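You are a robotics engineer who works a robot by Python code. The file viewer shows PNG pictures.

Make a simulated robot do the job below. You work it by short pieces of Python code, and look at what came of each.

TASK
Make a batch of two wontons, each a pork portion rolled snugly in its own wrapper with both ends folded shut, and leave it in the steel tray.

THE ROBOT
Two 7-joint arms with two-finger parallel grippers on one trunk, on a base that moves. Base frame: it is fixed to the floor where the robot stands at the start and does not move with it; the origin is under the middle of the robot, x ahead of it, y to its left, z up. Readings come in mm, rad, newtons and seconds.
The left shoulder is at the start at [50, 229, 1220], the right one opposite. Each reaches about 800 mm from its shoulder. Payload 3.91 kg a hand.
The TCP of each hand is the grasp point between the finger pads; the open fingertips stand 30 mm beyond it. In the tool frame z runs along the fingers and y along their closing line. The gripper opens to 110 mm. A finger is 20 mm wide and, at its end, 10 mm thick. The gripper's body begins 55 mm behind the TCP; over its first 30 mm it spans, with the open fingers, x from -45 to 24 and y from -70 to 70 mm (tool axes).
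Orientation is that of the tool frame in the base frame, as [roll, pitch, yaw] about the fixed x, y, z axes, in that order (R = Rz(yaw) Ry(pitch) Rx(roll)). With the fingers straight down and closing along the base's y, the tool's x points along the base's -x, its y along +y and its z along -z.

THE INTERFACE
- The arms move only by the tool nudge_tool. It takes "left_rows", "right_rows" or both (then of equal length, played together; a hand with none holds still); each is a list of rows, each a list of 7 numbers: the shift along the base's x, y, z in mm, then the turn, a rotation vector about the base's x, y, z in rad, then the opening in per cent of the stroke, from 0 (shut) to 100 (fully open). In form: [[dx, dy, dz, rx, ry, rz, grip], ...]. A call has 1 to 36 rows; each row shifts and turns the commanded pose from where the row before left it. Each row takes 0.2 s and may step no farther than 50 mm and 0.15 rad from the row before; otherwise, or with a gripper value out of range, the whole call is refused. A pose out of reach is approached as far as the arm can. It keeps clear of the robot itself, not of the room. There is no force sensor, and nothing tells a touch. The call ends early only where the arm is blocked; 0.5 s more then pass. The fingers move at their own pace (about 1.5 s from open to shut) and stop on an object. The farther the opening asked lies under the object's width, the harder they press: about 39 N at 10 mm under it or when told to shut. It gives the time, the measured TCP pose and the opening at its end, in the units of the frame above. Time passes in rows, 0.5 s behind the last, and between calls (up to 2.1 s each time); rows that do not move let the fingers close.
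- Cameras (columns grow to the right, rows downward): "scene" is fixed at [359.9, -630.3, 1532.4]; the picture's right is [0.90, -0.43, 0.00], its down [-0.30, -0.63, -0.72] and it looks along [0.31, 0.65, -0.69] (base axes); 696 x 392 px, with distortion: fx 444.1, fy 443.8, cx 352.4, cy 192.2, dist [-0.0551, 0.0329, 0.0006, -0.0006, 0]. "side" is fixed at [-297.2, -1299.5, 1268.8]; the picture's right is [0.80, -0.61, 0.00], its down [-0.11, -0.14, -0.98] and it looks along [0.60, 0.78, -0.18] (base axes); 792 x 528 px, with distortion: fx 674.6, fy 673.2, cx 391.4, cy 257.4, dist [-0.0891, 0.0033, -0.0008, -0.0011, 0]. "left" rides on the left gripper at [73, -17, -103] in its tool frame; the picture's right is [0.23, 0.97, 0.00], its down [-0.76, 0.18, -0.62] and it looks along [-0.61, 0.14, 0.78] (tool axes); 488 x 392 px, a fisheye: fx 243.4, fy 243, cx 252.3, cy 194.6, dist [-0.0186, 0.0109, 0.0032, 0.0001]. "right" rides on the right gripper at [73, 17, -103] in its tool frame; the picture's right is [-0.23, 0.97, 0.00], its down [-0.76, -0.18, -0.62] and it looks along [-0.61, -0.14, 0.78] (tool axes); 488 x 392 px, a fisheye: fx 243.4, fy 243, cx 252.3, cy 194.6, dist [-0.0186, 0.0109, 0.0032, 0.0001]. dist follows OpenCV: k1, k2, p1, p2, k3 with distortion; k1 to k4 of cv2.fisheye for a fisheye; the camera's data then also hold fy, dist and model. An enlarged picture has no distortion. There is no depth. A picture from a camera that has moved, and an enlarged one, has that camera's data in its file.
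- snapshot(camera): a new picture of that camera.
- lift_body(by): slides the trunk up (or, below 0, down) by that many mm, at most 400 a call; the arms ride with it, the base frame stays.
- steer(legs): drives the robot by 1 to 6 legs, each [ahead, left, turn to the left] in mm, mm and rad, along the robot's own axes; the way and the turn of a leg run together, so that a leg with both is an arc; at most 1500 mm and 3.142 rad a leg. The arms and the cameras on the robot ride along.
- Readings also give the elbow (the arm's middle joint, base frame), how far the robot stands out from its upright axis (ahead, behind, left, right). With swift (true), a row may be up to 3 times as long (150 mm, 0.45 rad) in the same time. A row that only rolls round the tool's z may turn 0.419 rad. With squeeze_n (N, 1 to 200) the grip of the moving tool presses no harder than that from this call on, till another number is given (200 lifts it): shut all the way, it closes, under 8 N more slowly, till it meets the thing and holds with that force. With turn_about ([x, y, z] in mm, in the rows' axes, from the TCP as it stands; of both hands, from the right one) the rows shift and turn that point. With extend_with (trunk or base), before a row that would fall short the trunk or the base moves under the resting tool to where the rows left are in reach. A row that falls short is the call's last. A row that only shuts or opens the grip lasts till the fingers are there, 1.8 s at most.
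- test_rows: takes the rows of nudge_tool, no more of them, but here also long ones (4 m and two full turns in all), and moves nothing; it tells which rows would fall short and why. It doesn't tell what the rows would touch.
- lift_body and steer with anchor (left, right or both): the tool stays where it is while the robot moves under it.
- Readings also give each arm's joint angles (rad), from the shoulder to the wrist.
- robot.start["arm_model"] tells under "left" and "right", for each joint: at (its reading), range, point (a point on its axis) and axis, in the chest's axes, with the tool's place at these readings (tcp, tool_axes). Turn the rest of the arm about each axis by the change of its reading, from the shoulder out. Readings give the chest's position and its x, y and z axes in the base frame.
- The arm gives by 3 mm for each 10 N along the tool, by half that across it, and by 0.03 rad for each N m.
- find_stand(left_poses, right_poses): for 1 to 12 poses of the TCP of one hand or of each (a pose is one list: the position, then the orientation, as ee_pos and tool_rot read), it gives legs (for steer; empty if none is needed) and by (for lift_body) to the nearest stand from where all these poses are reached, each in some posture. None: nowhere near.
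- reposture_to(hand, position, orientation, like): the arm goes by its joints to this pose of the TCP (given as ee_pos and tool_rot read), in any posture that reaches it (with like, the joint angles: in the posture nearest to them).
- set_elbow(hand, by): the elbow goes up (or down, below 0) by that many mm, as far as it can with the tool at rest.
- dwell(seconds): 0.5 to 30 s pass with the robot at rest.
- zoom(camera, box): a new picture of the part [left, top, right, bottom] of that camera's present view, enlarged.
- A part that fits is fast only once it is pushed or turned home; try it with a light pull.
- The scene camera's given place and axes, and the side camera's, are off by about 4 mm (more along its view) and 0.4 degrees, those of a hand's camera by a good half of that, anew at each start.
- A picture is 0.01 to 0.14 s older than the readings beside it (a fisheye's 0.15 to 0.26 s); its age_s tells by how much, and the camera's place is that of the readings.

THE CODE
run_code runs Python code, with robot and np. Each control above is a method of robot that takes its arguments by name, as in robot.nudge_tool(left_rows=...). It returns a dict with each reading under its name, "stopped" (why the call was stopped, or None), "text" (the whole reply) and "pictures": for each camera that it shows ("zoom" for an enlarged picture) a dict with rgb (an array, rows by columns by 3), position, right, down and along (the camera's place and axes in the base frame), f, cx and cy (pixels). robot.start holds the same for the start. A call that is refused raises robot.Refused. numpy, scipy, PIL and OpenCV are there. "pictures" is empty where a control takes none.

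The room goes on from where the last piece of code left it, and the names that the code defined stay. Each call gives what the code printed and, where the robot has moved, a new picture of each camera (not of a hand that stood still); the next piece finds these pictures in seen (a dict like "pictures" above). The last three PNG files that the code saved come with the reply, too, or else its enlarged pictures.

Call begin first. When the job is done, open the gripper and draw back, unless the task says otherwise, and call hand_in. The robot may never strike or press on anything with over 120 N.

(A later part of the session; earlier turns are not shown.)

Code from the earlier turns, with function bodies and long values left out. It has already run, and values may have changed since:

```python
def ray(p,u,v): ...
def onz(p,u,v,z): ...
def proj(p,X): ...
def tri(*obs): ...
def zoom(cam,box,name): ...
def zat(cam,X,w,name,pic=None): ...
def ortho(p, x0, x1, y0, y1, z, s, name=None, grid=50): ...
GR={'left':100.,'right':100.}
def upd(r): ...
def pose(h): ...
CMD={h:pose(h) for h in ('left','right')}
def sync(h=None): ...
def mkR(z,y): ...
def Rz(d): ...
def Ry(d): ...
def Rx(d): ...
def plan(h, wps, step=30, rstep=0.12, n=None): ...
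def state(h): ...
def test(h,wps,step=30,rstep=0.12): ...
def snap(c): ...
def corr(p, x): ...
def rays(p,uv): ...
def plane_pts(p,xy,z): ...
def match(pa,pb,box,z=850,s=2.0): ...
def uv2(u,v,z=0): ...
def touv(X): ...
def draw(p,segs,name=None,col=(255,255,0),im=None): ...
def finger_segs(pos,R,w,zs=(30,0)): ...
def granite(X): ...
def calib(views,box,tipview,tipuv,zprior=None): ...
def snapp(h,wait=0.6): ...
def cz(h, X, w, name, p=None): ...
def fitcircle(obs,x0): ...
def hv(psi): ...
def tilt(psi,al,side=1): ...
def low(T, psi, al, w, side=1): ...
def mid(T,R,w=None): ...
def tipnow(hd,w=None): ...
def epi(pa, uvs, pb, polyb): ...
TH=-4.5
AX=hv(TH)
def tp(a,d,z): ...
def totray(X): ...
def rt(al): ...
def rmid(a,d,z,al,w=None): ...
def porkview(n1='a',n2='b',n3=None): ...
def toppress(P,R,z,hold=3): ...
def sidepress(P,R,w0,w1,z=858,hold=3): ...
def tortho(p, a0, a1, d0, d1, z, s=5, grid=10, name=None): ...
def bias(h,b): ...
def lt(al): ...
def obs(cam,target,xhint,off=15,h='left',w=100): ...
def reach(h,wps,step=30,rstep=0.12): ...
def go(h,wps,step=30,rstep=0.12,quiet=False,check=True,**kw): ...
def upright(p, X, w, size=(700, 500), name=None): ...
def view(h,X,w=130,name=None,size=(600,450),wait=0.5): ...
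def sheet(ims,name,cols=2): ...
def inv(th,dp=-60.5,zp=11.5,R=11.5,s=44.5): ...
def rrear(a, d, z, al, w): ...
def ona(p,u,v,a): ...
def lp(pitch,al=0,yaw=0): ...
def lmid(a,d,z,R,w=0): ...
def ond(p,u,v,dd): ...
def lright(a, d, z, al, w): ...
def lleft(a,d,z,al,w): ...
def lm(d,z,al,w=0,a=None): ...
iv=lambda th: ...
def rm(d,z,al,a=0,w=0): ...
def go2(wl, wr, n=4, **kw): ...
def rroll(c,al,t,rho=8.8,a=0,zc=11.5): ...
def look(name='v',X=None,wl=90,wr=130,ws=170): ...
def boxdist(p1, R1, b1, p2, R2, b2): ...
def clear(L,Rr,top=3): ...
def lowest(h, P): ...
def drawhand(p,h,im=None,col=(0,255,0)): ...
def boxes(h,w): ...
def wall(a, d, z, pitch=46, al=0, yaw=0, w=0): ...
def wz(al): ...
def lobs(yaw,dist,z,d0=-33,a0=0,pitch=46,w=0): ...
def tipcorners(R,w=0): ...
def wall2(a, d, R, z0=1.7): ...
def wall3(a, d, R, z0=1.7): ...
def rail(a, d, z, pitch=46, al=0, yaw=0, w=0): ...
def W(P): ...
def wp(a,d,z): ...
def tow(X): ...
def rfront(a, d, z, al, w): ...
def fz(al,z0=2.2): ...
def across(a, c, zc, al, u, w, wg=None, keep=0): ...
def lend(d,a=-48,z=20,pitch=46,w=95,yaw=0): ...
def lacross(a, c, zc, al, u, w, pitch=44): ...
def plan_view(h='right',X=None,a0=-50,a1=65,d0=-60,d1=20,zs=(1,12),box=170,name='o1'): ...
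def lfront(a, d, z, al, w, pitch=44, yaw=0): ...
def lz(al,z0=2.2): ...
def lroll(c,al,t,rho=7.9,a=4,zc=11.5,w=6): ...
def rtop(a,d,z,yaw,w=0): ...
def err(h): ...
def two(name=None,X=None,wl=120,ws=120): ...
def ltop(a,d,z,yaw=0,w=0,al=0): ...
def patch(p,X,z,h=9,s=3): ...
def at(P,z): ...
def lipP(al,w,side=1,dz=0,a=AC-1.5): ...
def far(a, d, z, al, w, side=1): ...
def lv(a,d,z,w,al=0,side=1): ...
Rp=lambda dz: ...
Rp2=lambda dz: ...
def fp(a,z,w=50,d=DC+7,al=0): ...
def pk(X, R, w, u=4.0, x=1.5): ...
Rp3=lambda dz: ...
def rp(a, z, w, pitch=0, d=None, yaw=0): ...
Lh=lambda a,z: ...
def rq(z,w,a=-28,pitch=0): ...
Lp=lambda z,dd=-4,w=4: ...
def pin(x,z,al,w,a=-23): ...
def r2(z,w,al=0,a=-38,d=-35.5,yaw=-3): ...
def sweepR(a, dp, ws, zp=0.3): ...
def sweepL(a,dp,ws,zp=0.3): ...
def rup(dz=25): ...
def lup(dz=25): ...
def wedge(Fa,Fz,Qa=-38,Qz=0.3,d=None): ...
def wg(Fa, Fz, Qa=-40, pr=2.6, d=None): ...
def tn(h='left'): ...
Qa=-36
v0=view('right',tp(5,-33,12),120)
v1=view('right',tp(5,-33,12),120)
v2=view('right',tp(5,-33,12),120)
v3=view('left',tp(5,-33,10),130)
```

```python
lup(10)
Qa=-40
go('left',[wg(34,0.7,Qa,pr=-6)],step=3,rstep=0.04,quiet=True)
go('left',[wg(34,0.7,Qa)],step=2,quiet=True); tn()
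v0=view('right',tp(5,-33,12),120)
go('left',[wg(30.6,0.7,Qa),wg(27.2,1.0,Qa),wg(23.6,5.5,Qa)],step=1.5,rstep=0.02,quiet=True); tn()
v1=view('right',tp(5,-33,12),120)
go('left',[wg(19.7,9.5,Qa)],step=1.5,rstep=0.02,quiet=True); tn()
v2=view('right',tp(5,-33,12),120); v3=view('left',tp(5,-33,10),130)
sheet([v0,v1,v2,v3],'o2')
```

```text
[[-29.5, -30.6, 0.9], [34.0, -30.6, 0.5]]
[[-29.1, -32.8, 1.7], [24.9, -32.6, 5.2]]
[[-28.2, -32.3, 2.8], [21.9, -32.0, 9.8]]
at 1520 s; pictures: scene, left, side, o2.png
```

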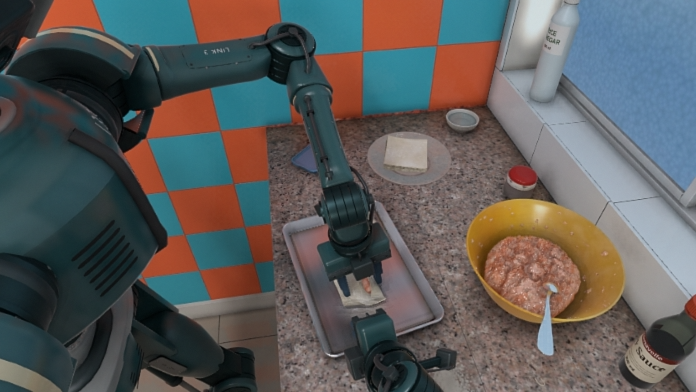

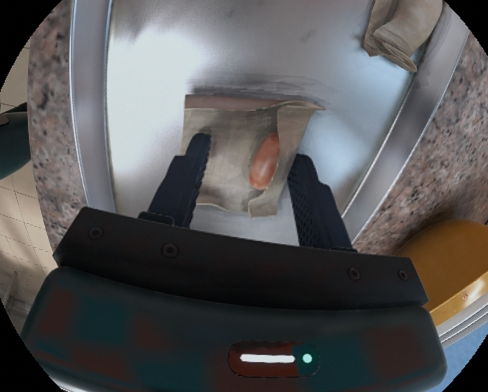

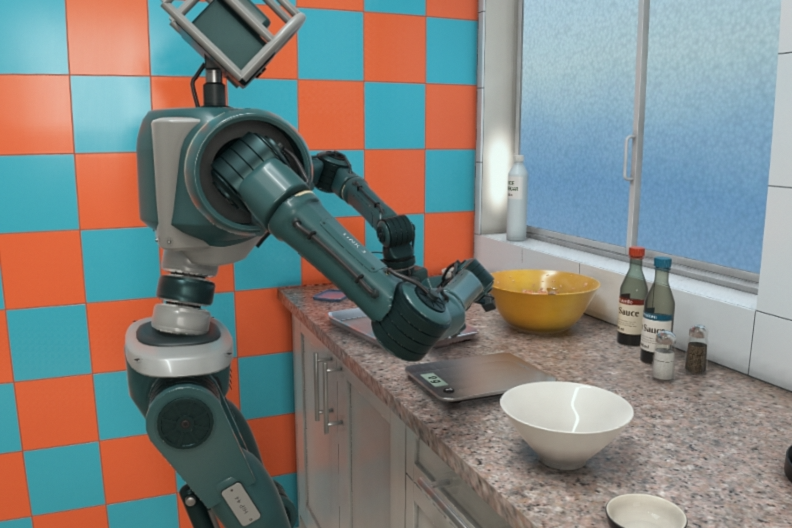

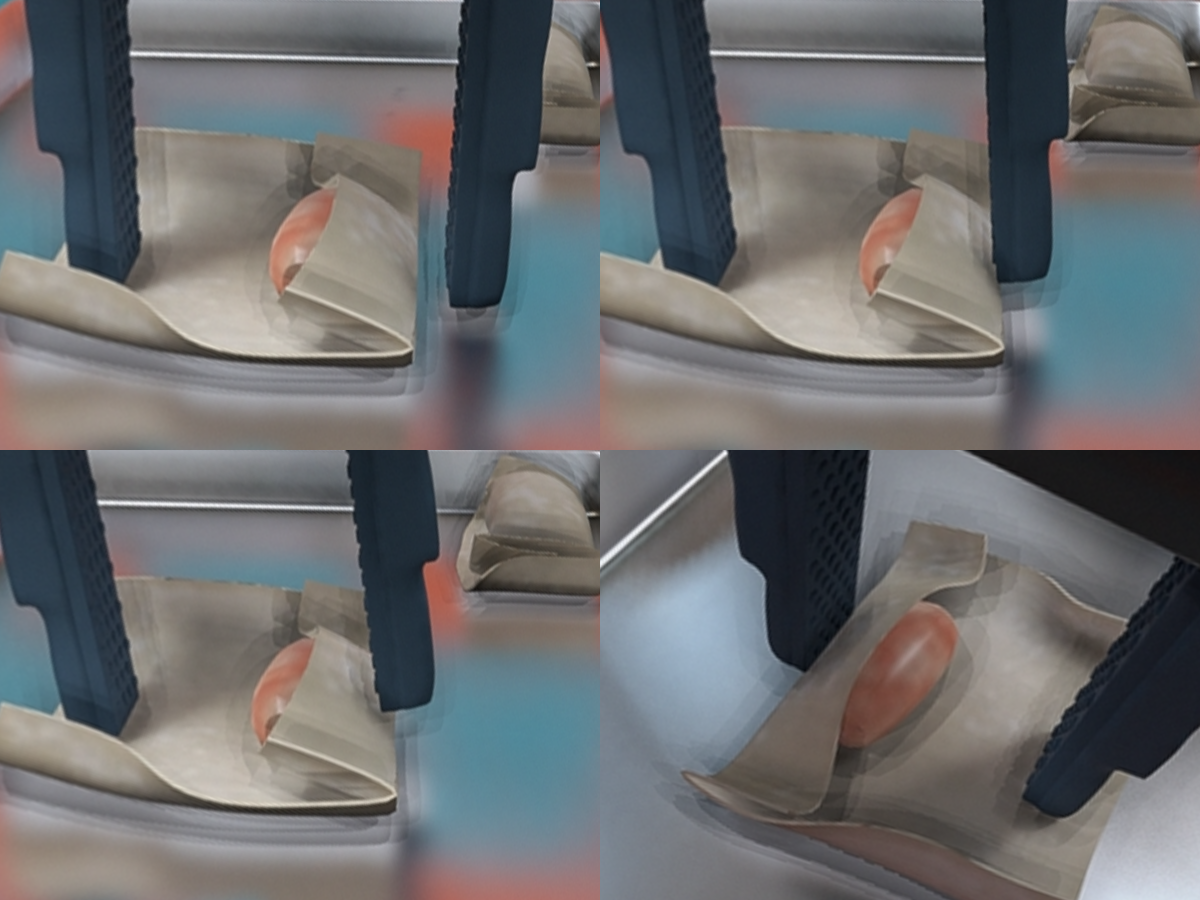

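```python
lup(10)
Qa=-40
go('left',[wg(33,0.5,Qa,pr=-6)],step=3,rstep=0.04,quiet=True)
go('left',[wg(33,0.5,Qa)],step=2,quiet=True); tn()
v0=view('right',tp(5,-33,12),120)
go('left',[wg(29.6,0.5,Qa),wg(26.2,0.5,Qa),wg(22.8,0.8,Qa)],step=1.5,rstep=0.02,quiet=True); tn()
v1=view('right',tp(5,-33,12),120); v3=view('left',tp(5,-33,10),130)
sheet([v0,v1,v3],'o2')
```

```text
[[-29.5, -31.9, 1.2], [33.2, -31.7, 0.4]]
[[-28.8, -32.3, 1.3], [23.8, -32.1, 0.7]]
at 1527 s; pictures: scene, left, side, o2.png
```

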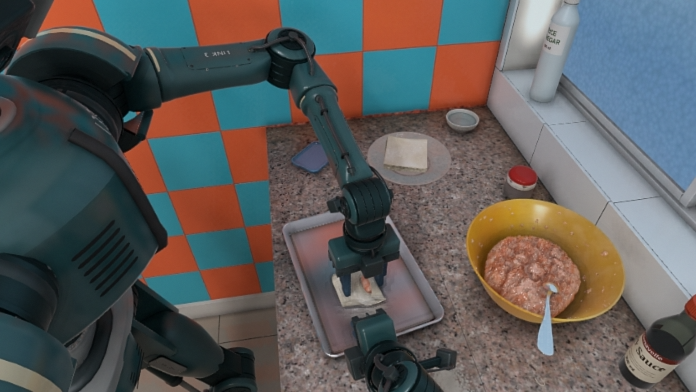

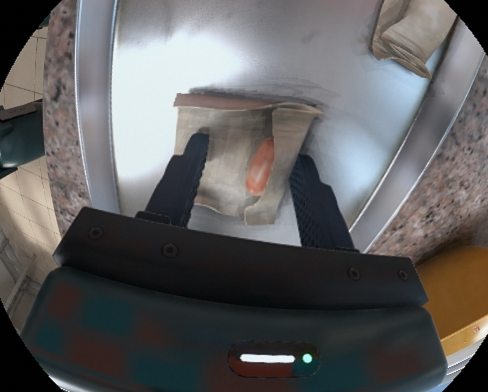

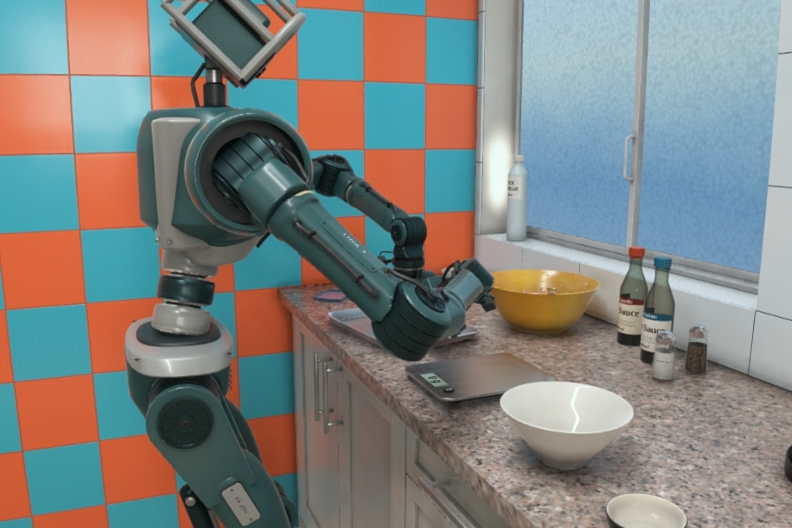

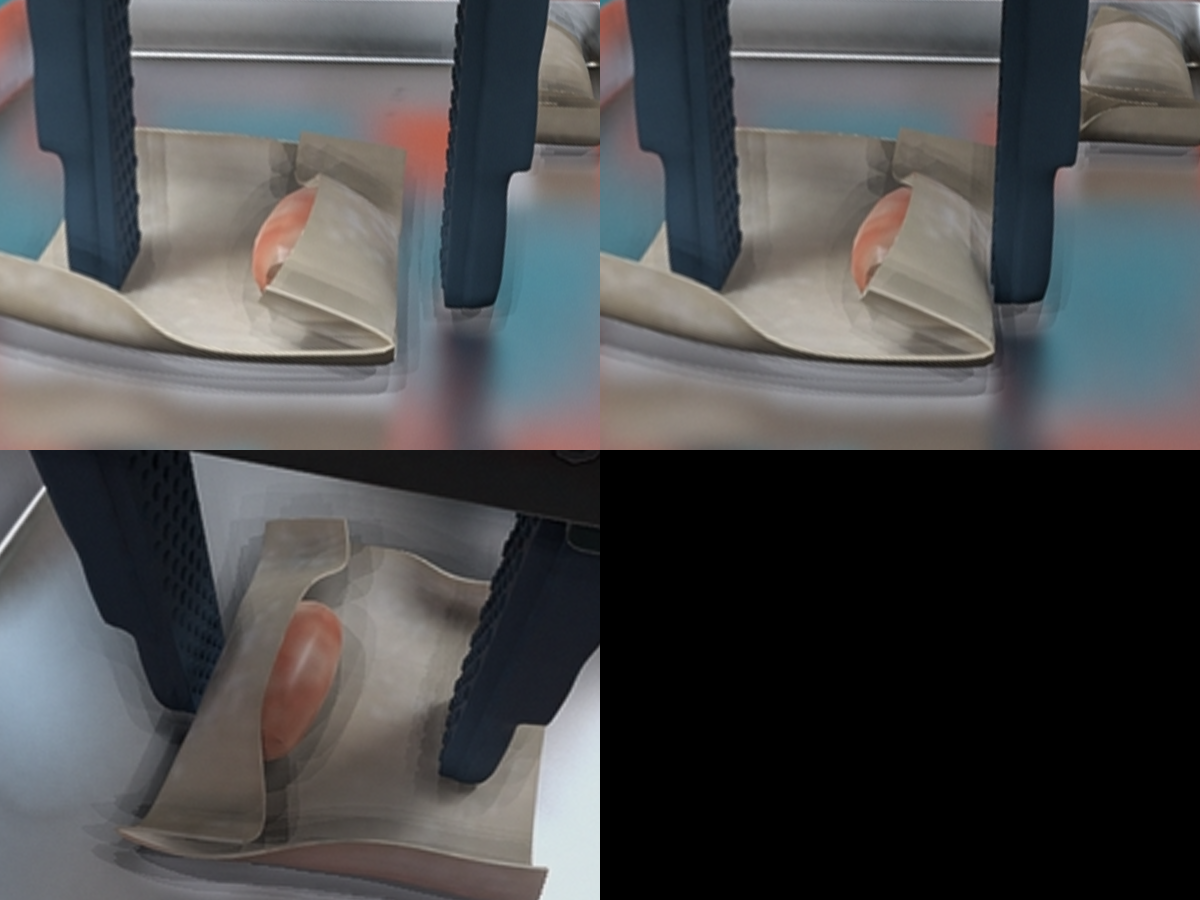

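```python
go('left',[wg(19.5,2.5,Qa,pr=3.2)],step=1.5,rstep=0.02,quiet=True); tn()
v0=view('right',tp(0,-33,12),120)
go('left',[wg(16,6.5,Qa,pr=3.2)],step=1.5,rstep=0.02,quiet=True); tn()
v1=view('right',tp(0,-33,12),120); v3=view('left',tp(0,-33,10),130)
sheet([v0,v1,v3],'o2')
```

```text
[[-29.1, -33.1, 1.6], [20.3, -32.8, 2.4]]
[[-28.0, -32.6, 2.3], [18.0, -32.7, 6.6]]
at 1530 s; pictures: scene, left, side, o2.png
```

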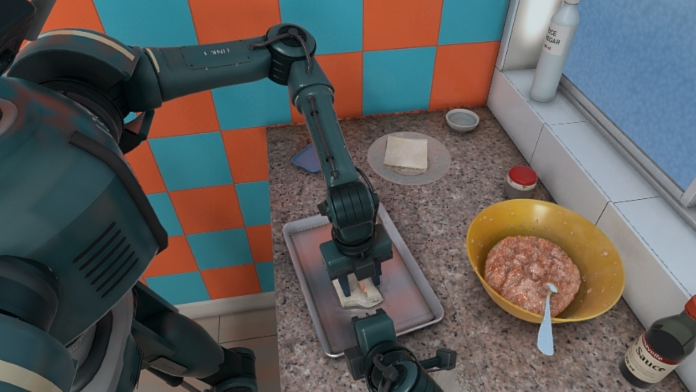

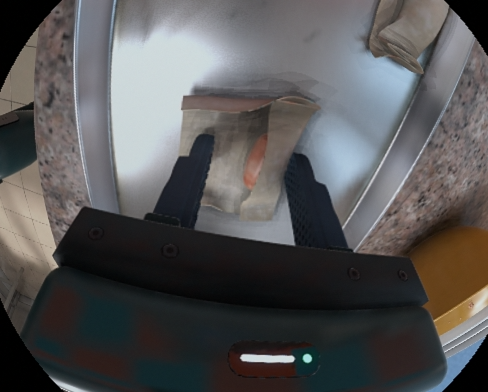

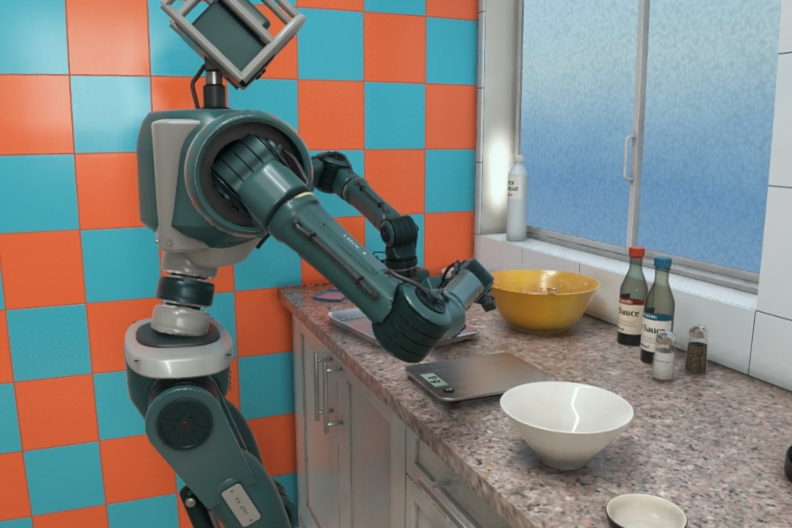

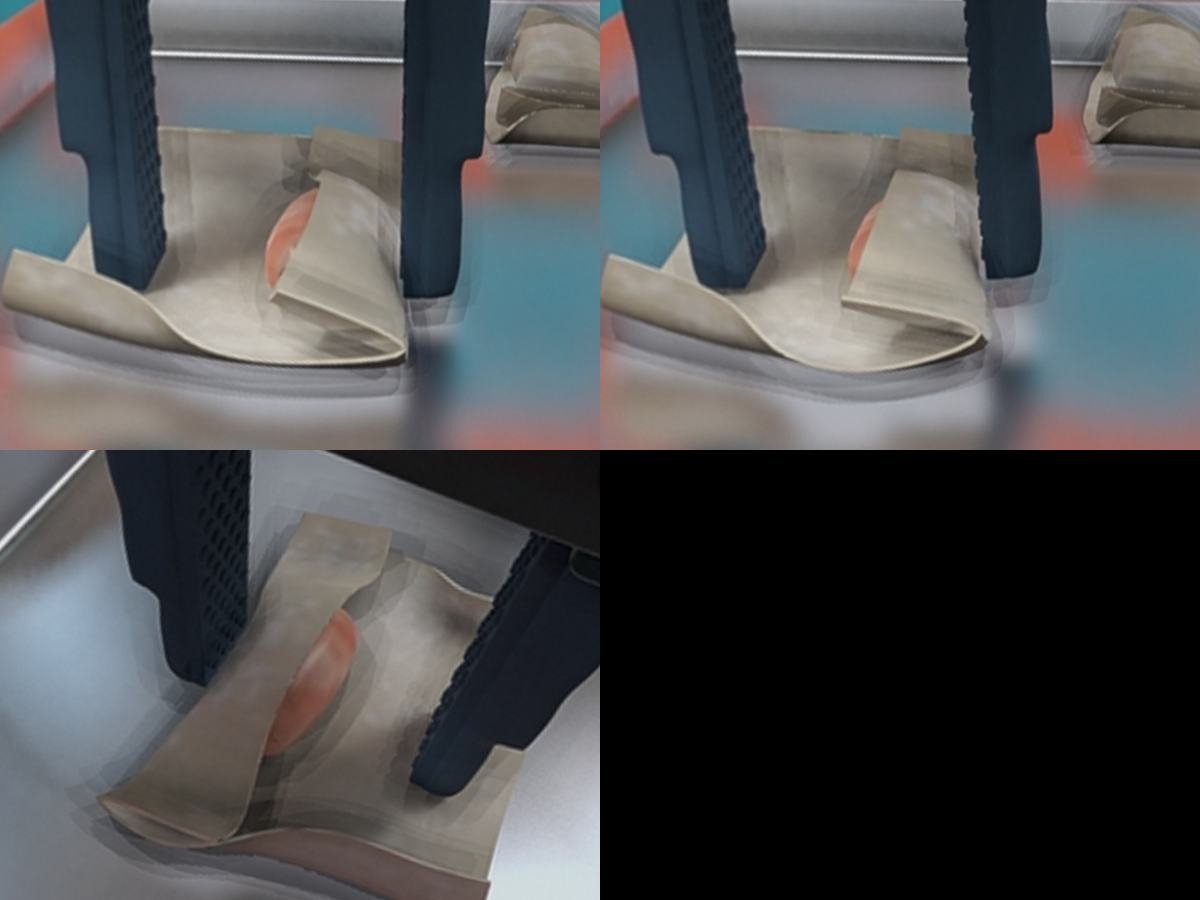

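```python
go('left',[wg(12,10,Qa,pr=3.2)],step=1.5,rstep=0.02,quiet=True); tn()
v0=view('right',tp(-5,-33,12),110)
go('left',[wg(7.8,13,Qa,pr=3.2)],step=1.5,rstep=0.02,quiet=True); tn()
v1=view('right',tp(-5,-33,12),110); v3=view('left',tp(-5,-33,10),120)
sheet([v0,v1,v3],'o2')
```

```text
[[-28.1, -31.4, 2.5], [13.8, -31.3, 9.5]]
[[-28.9, -32.5, 3.1], [9.1, -32.3, 12.7]]
at 1534 s; pictures: scene, left, side, o2.png
```

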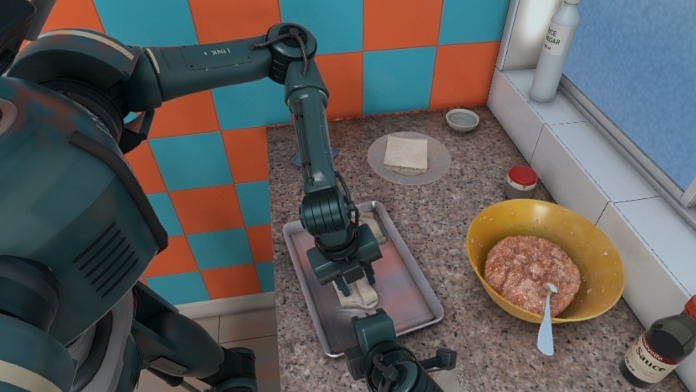

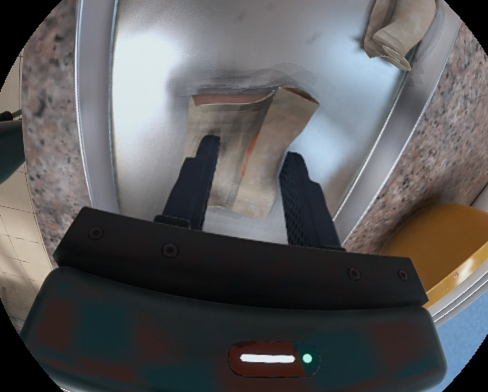

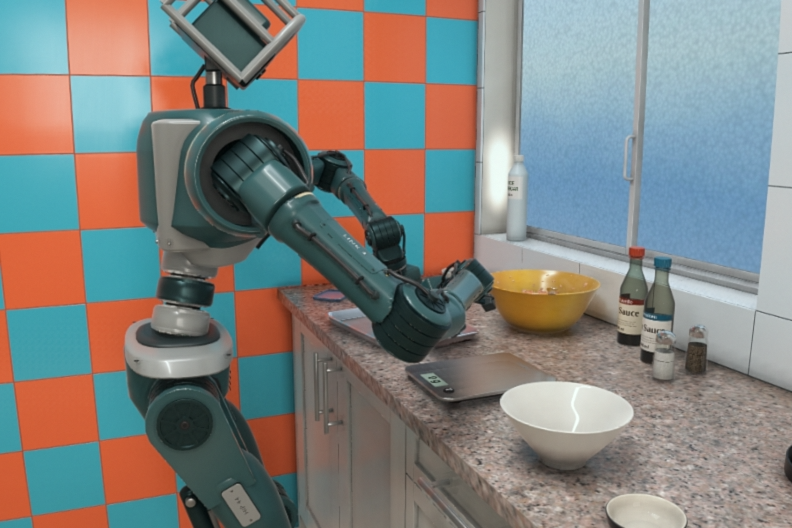

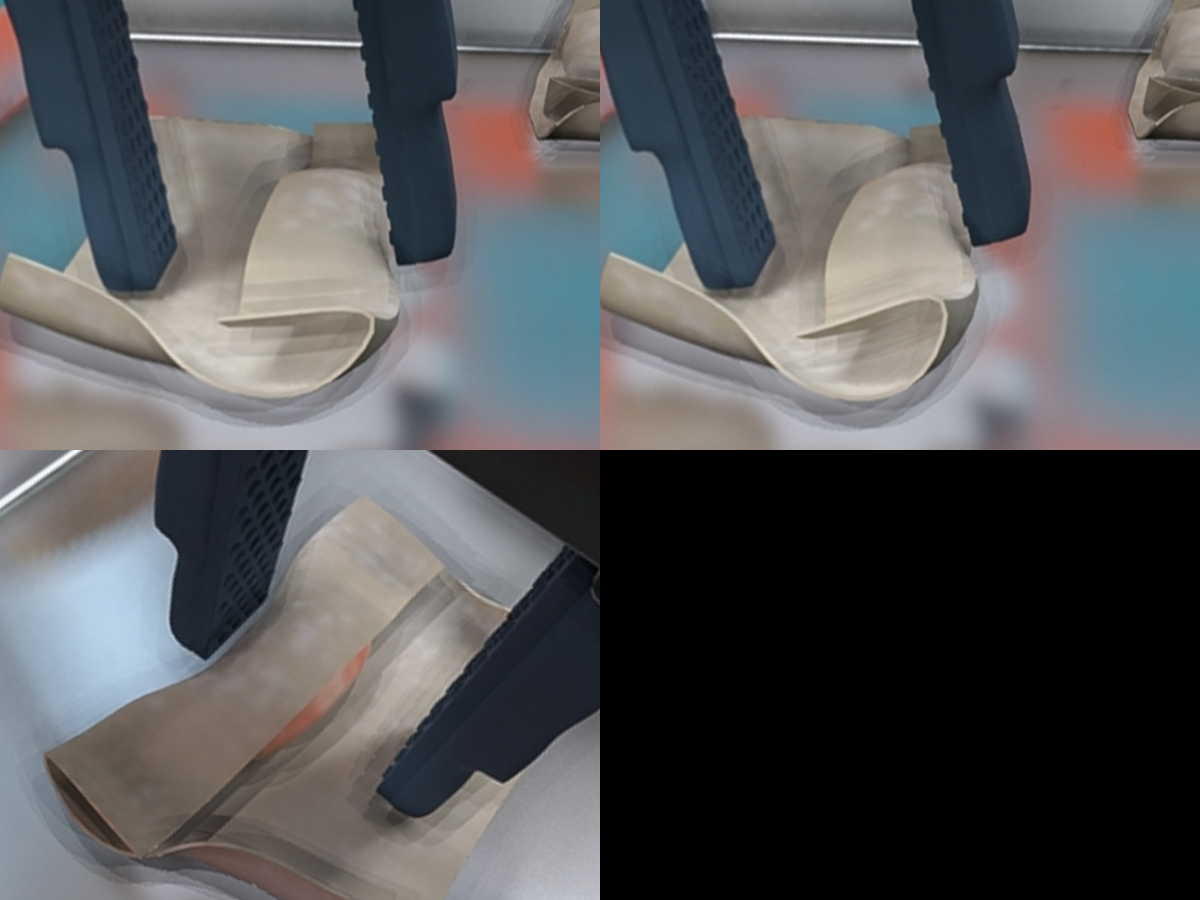

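```python
go('left',[wg(3.3,15,Qa,pr=3.2)],step=1.5,rstep=0.02,quiet=True); tn()
v1=view('right',tp(-8,-33,12),90); v3=view('left',tp(-8,-33,10),110)
sheet([v1,v3],'o2')
```

```text
[[-29.8, -31.6, 4.2], [3.8, -31.3, 15.2]]
at 1536 s; pictures: scene, left, side, o2.png
```

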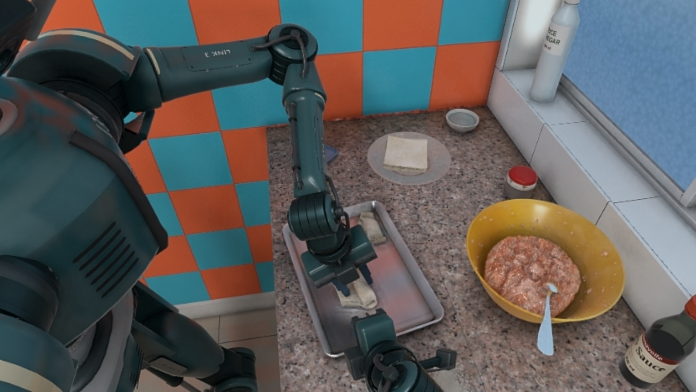

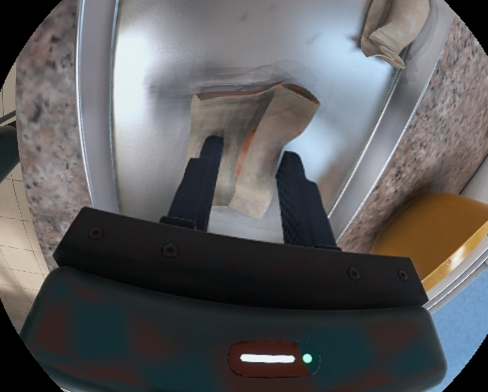

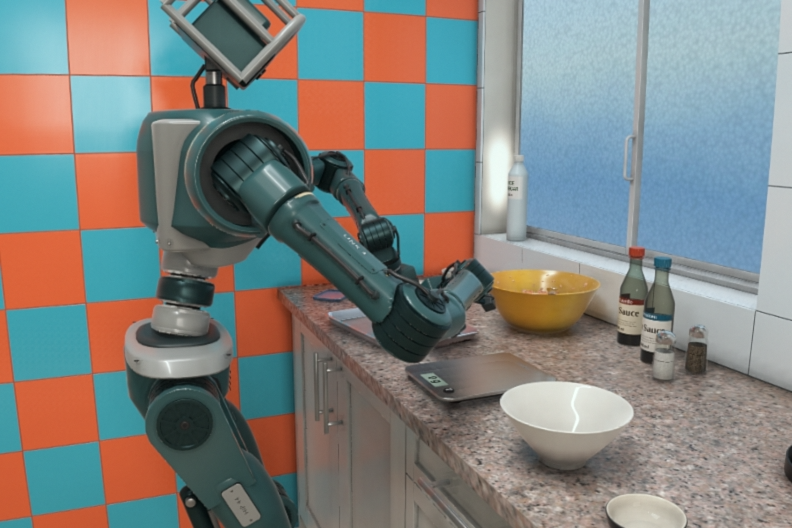

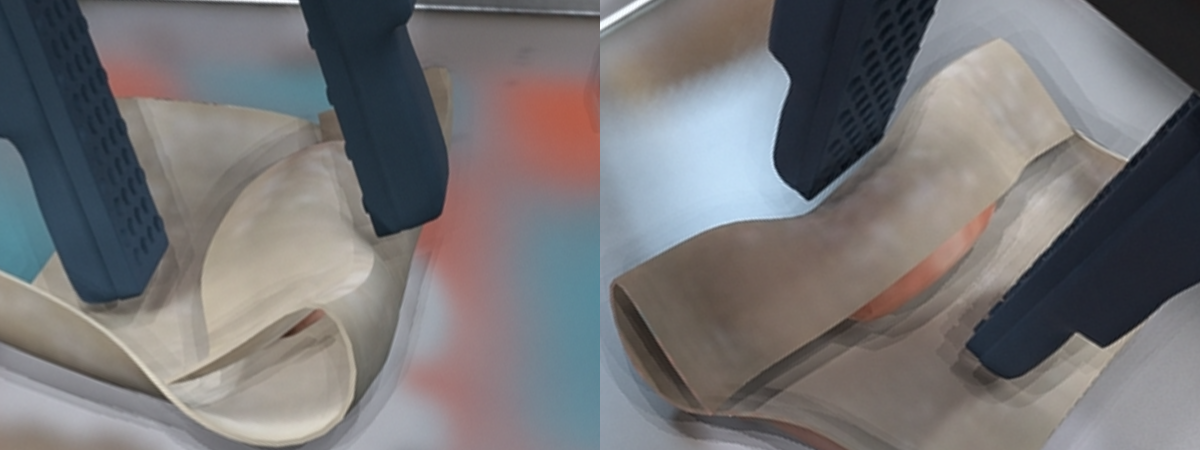

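```python
go('left',[wg(-1.2,16.3,Qa,pr=3.2)],step=1.5,rstep=0.02,quiet=True); tn()
v0=view('right',tp(-12,-33,12),90); v2=view('left',tp(-12,-33,10),110)
go('left',[wg(-5.7,17,Qa,pr=3.2)],step=1.5,rstep=0.02,quiet=True); tn()
v1=view('right',tp(-12,-33,12),90); v3=view('left',tp(-12,-33,10),110)
sheet([v0,v1,v2,v3],'o2')
```

```text
[[-29.2, -33.0, 4.9], [0.1, -32.8, 16.5]]
[[-30.5, -33.0, 5.8], [-5.5, -32.7, 17.7]]
at 1540 s; pictures: scene, left, side, o2.png
```

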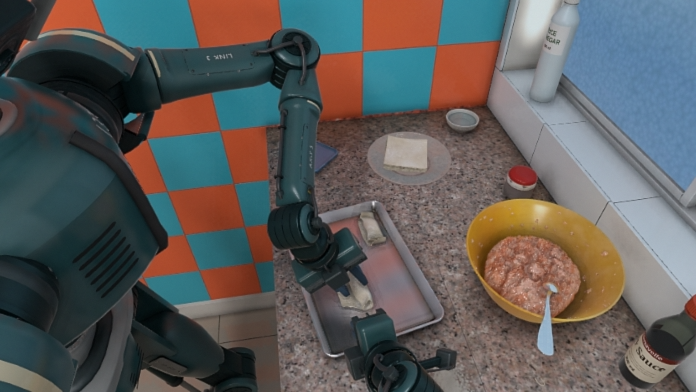

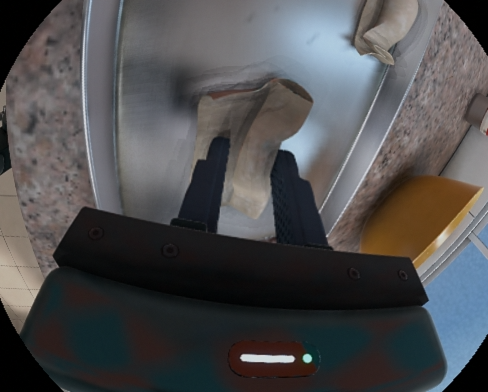

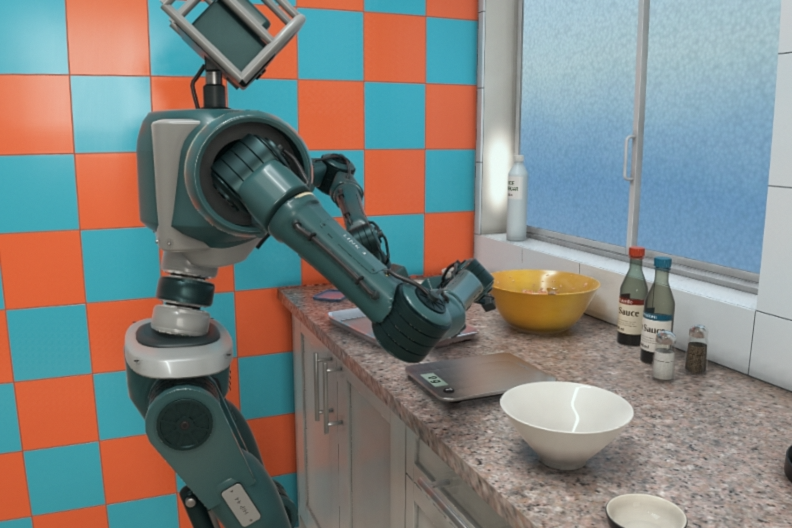

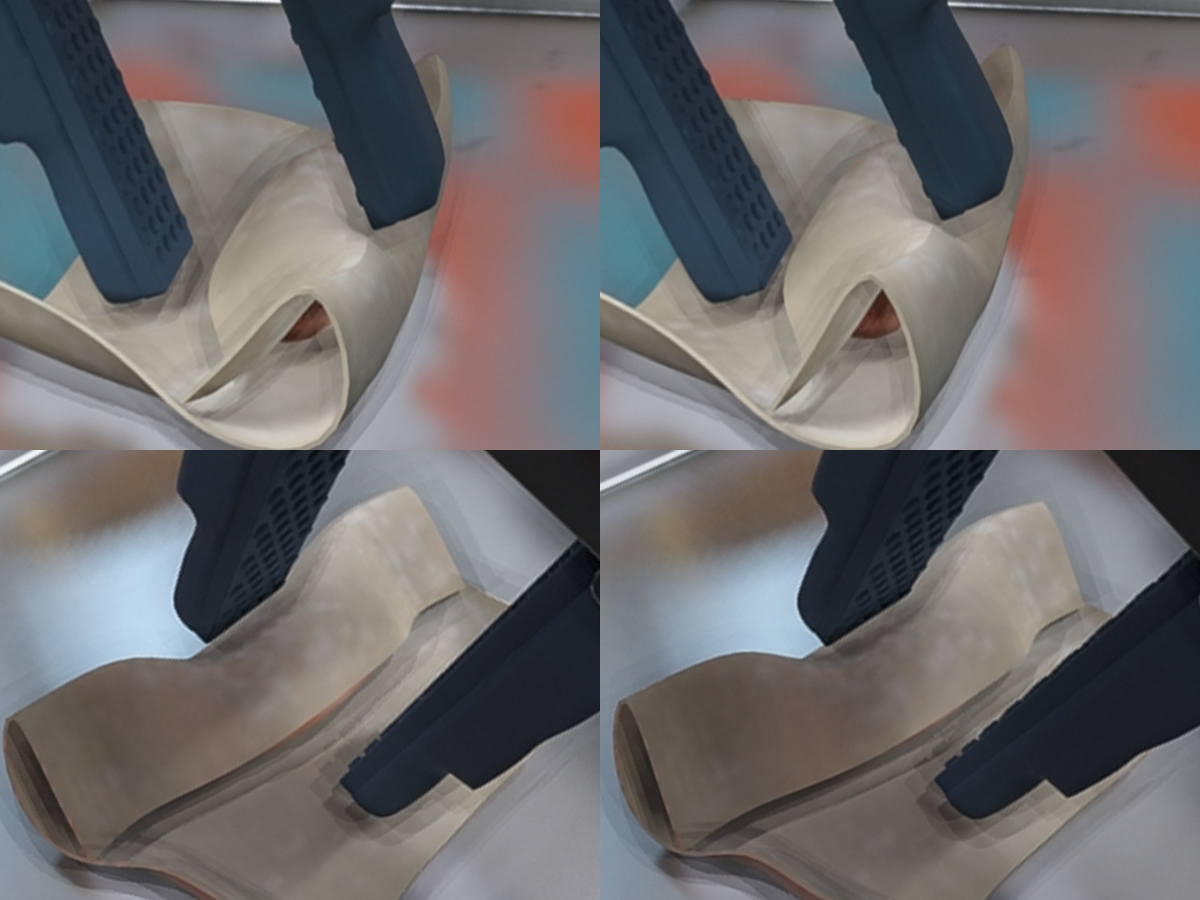

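```python
go('left',[wg(-10,17.5,Qa,pr=3.2)],step=1.5,rstep=0.02,quiet=True); tn()
v0=view('right',tp(-16,-33,12),90); v2=view('left',tp(-16,-33,10),110)
go('left',[wg(-14.3,17.8,Qa,pr=3.2)],step=1.5,rstep=0.02,quiet=True); tn()
v1=view('right',tp(-16,-33,12),90); v3=view('left',tp(-16,-33,10),110)
sheet([v0,v1,v2,v3],'o2')
```

```text
[[-30.1, -33.0, 4.6], [-9.1, -32.9, 16.2]]
[[-29.7, -31.8, 5.9], [-13.2, -31.7, 16.9]]
at 1545 s; pictures: scene, left, side, o2.png
```

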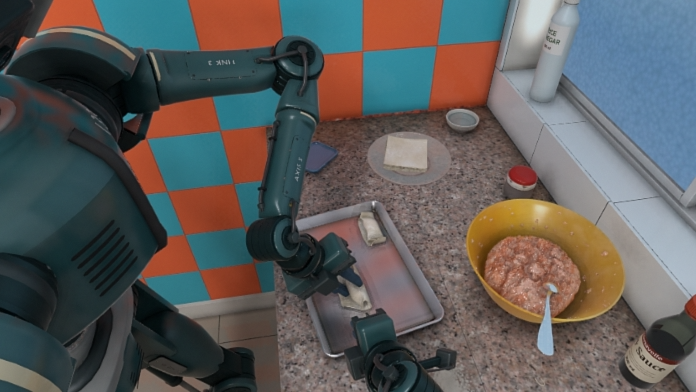

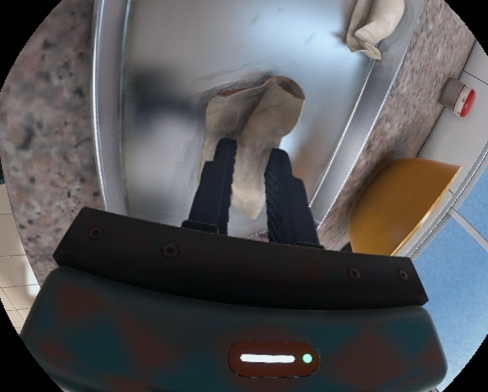

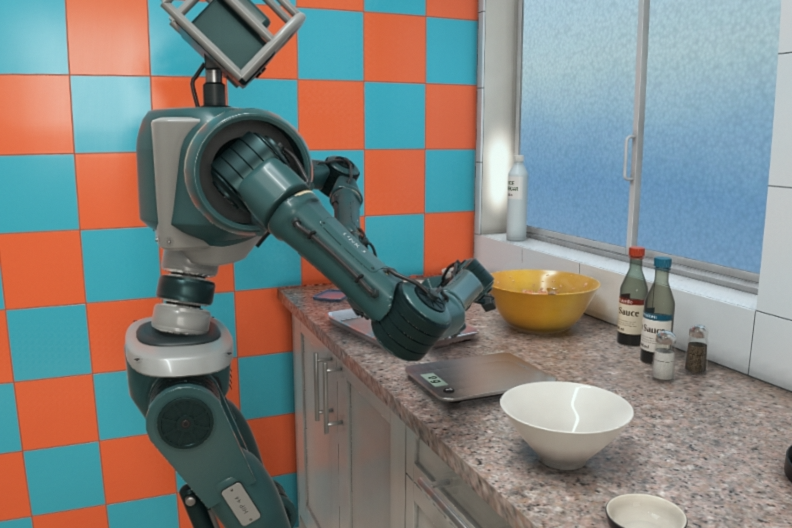

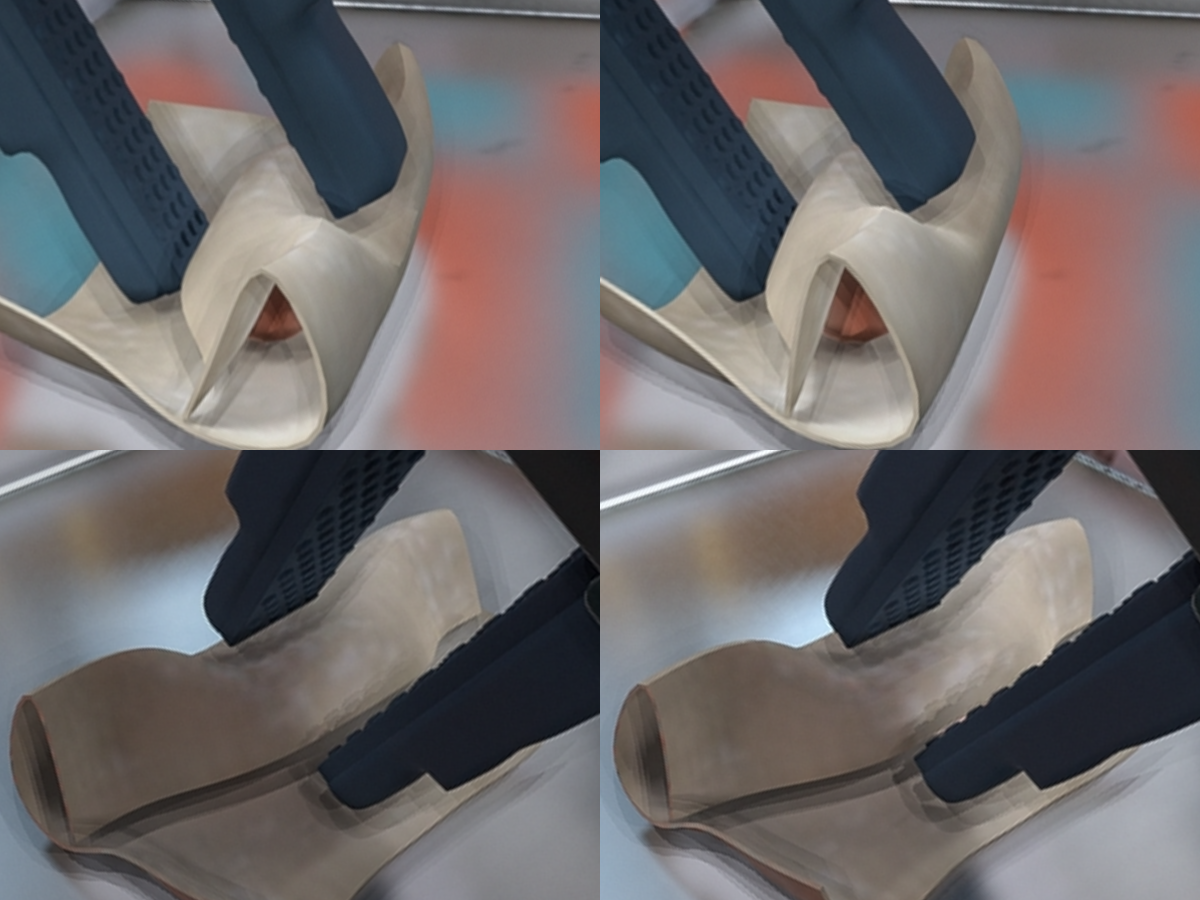

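```python
z=plan_view('left',a0=-70,a1=30,d0=-90,d1=30,zs=(1,20),box=200,name='o1')
print(CMD['left'][0], GR['left']*1.1)
```

```text
cam [-108.   39.  112.]
[ 533.588 -216.604  884.58 ] 20.81379561170613
at 1545 s; pictures: scene, side, o1.png
```

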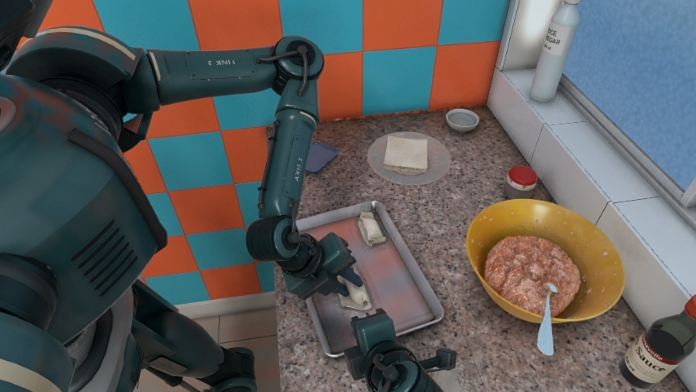

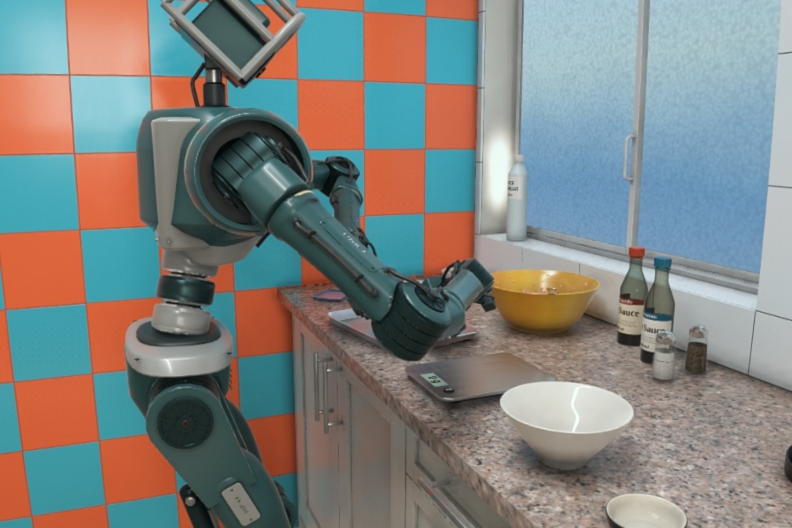

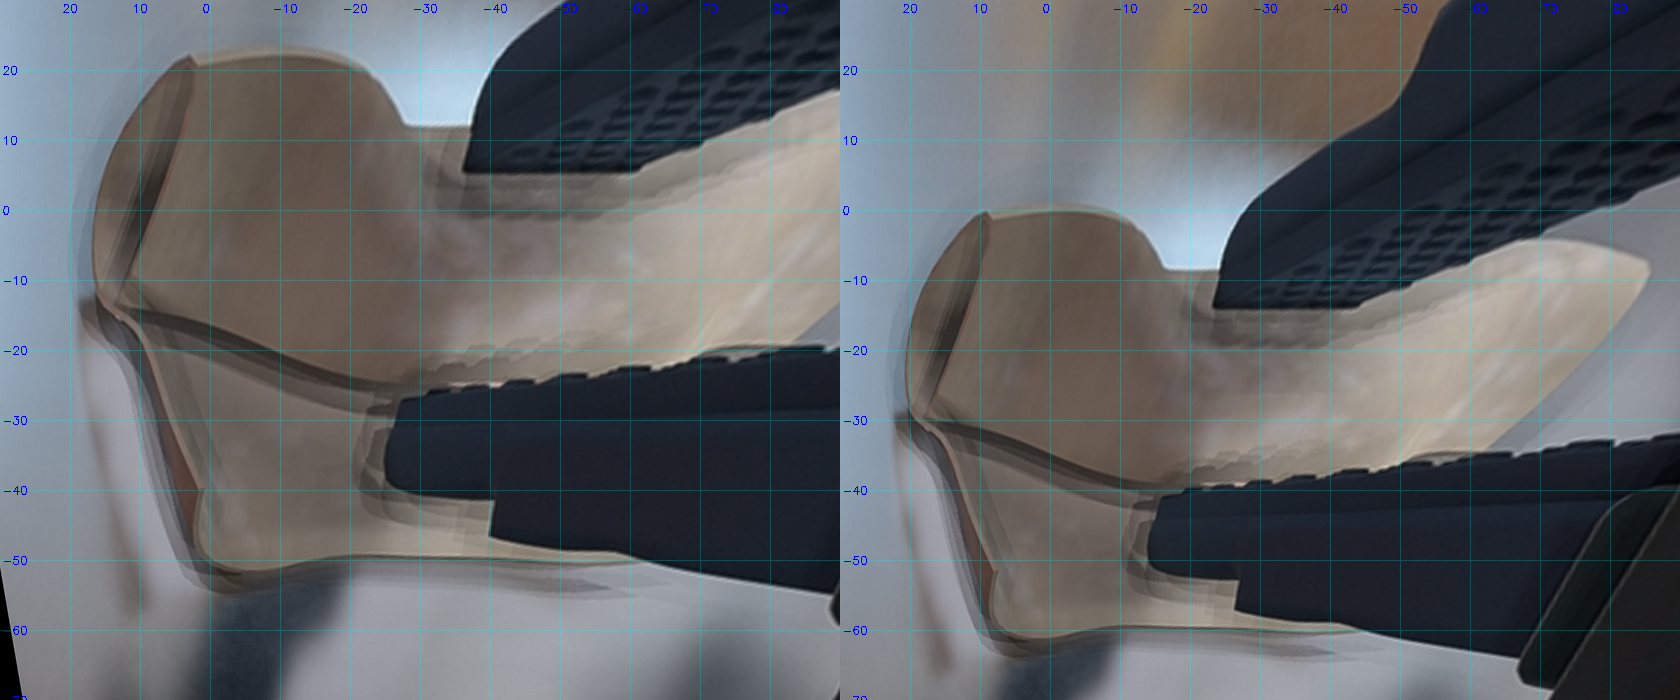

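```python
go('left',[wedge(-14.3,16.6,-44.5,2.6),wedge(-14.3,16.6,-49,2.8)],step=1.5,rstep=0.03,quiet=True); tn()
Qa=-49
go('left',[wg(-14.6,17.6,Qa,pr=3.2)],step=1.5,rstep=0.02,quiet=True); tn()
v0=view('right',tp(-20,-33,12),90); v2=view('left',tp(-20,-33,10),110)
go('left',[wg(-18.8,17.6,Qa,pr=3.2)],step=1.5,rstep=0.02,quiet=True); tn()
v1=view('right',tp(-20,-33,12),90); v3=view('left',tp(-20,-33,10),110)
sheet([v0,v1,v2,v3],'o2')
```

```text
[[-39.4, -31.9, 5.8], [-13.7, -31.7, 16.1]]
[[-38.5, -31.9, 5.1], [-14.2, -31.8, 16.8]]
[[-38.4, -31.1, 5.6], [-17.9, -31.0, 16.9]]
at 1551 s; pictures: scene, left, side, o2.png
```

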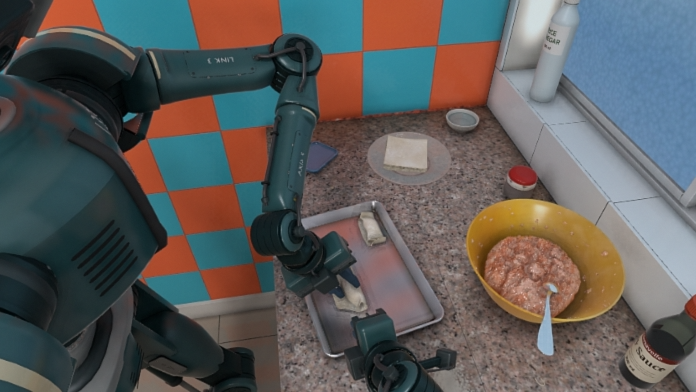

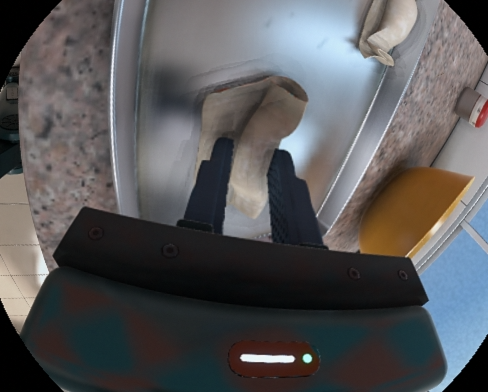

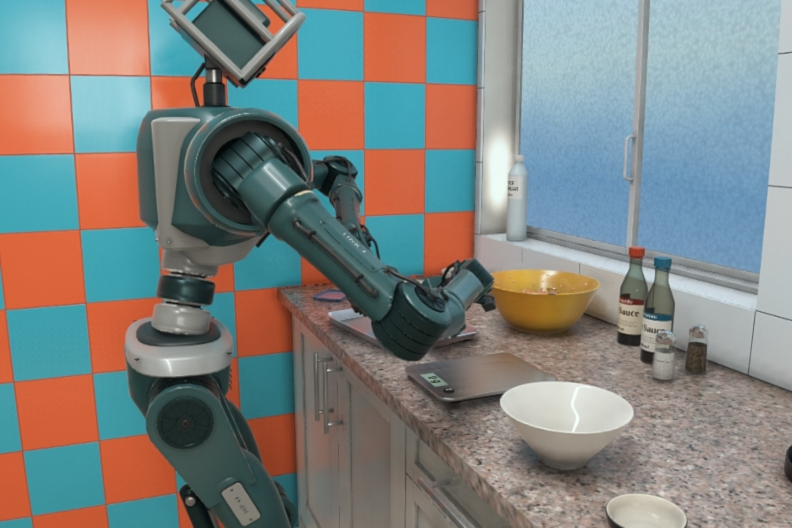

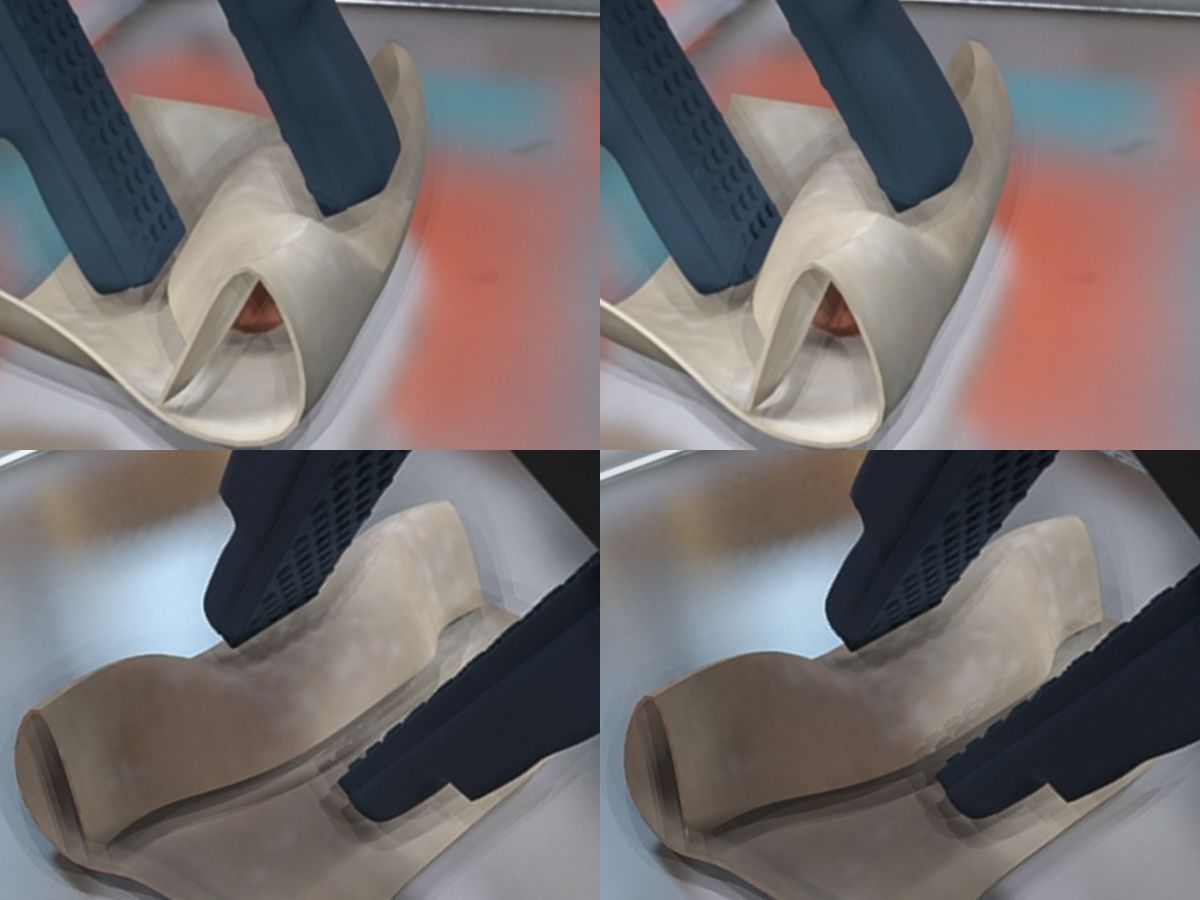

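```python
def rb(af,z,w=46,pitch=12,d=-33,yaw=0):
    # right hand: front (robot-side) lower corner of its tips at (af,z)
    R=Rz(TH+yaw)*Ry(pitch)*Rz(-TH)*rt(0); P=mid(tp(0,0,0),R,w)
    x=R.apply([1,0,0]); x=x if x@AX>0 else -x
    return (tp(af,d,z)+9.5*x-R.apply([0,0,30]),R,w)
Lc=(CMD['left'][0],CMD['left'][1],25)
for af,z in [(8,40),(8,15),(-14,15),(-25,15)]:
    print(af,z,clear(Lc,rb(af,z),2))
print(lowest('right',rb(8,15)))
go('right',[rmid(0,-115,70,40,46)],quiet=True)
go('right',[rb(22,60,46,12,-45)],quiet=True)
go('right',[rb(10,30,46,12,-33,-6),rb(8,15,46,12,-33,-6)],step=8,quiet=True); tn('right')
v1=view('right',tp(-20,-33,12),120); v3=view('left',tp(-20,-33,10),120)
sheet([v1,v3],'o2')
```

```text
8 40 [(24.7, 'fA', 'tipA'), (24.7, 'fA', 'tipB')]
8 15 [(16.9, 'body', 'box'), (20.6, 'tipA', 'tipA')]
-14 15 [(-4.4, 'body', 'box'), (11.0, 'fA', 'fB')]
-25 15 [(-14.0, 'body', 'box'), (5.7, 'body', 'body')]
[('tipA', [26.6, -56.0, 11.0]), ('tipB', [26.6, 0.0, 11.0]), ('fA', [32.2, -56.0, 30.3]), ('fB', [32.2, 5.0, 30.3]), ('body', [59.4, 20.0, 91.0]), ('box', [11.7, -15.0, 102.1]), ('back', [85.8, 9.0, 133.4]), ('cam', [133.9, -34.0, 119.1])]
[[18.9, -10.1, 14.1], [14.0, -56.4, 14.1]]
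at 1557 s; pictures: scene, right, side, o2.png
```

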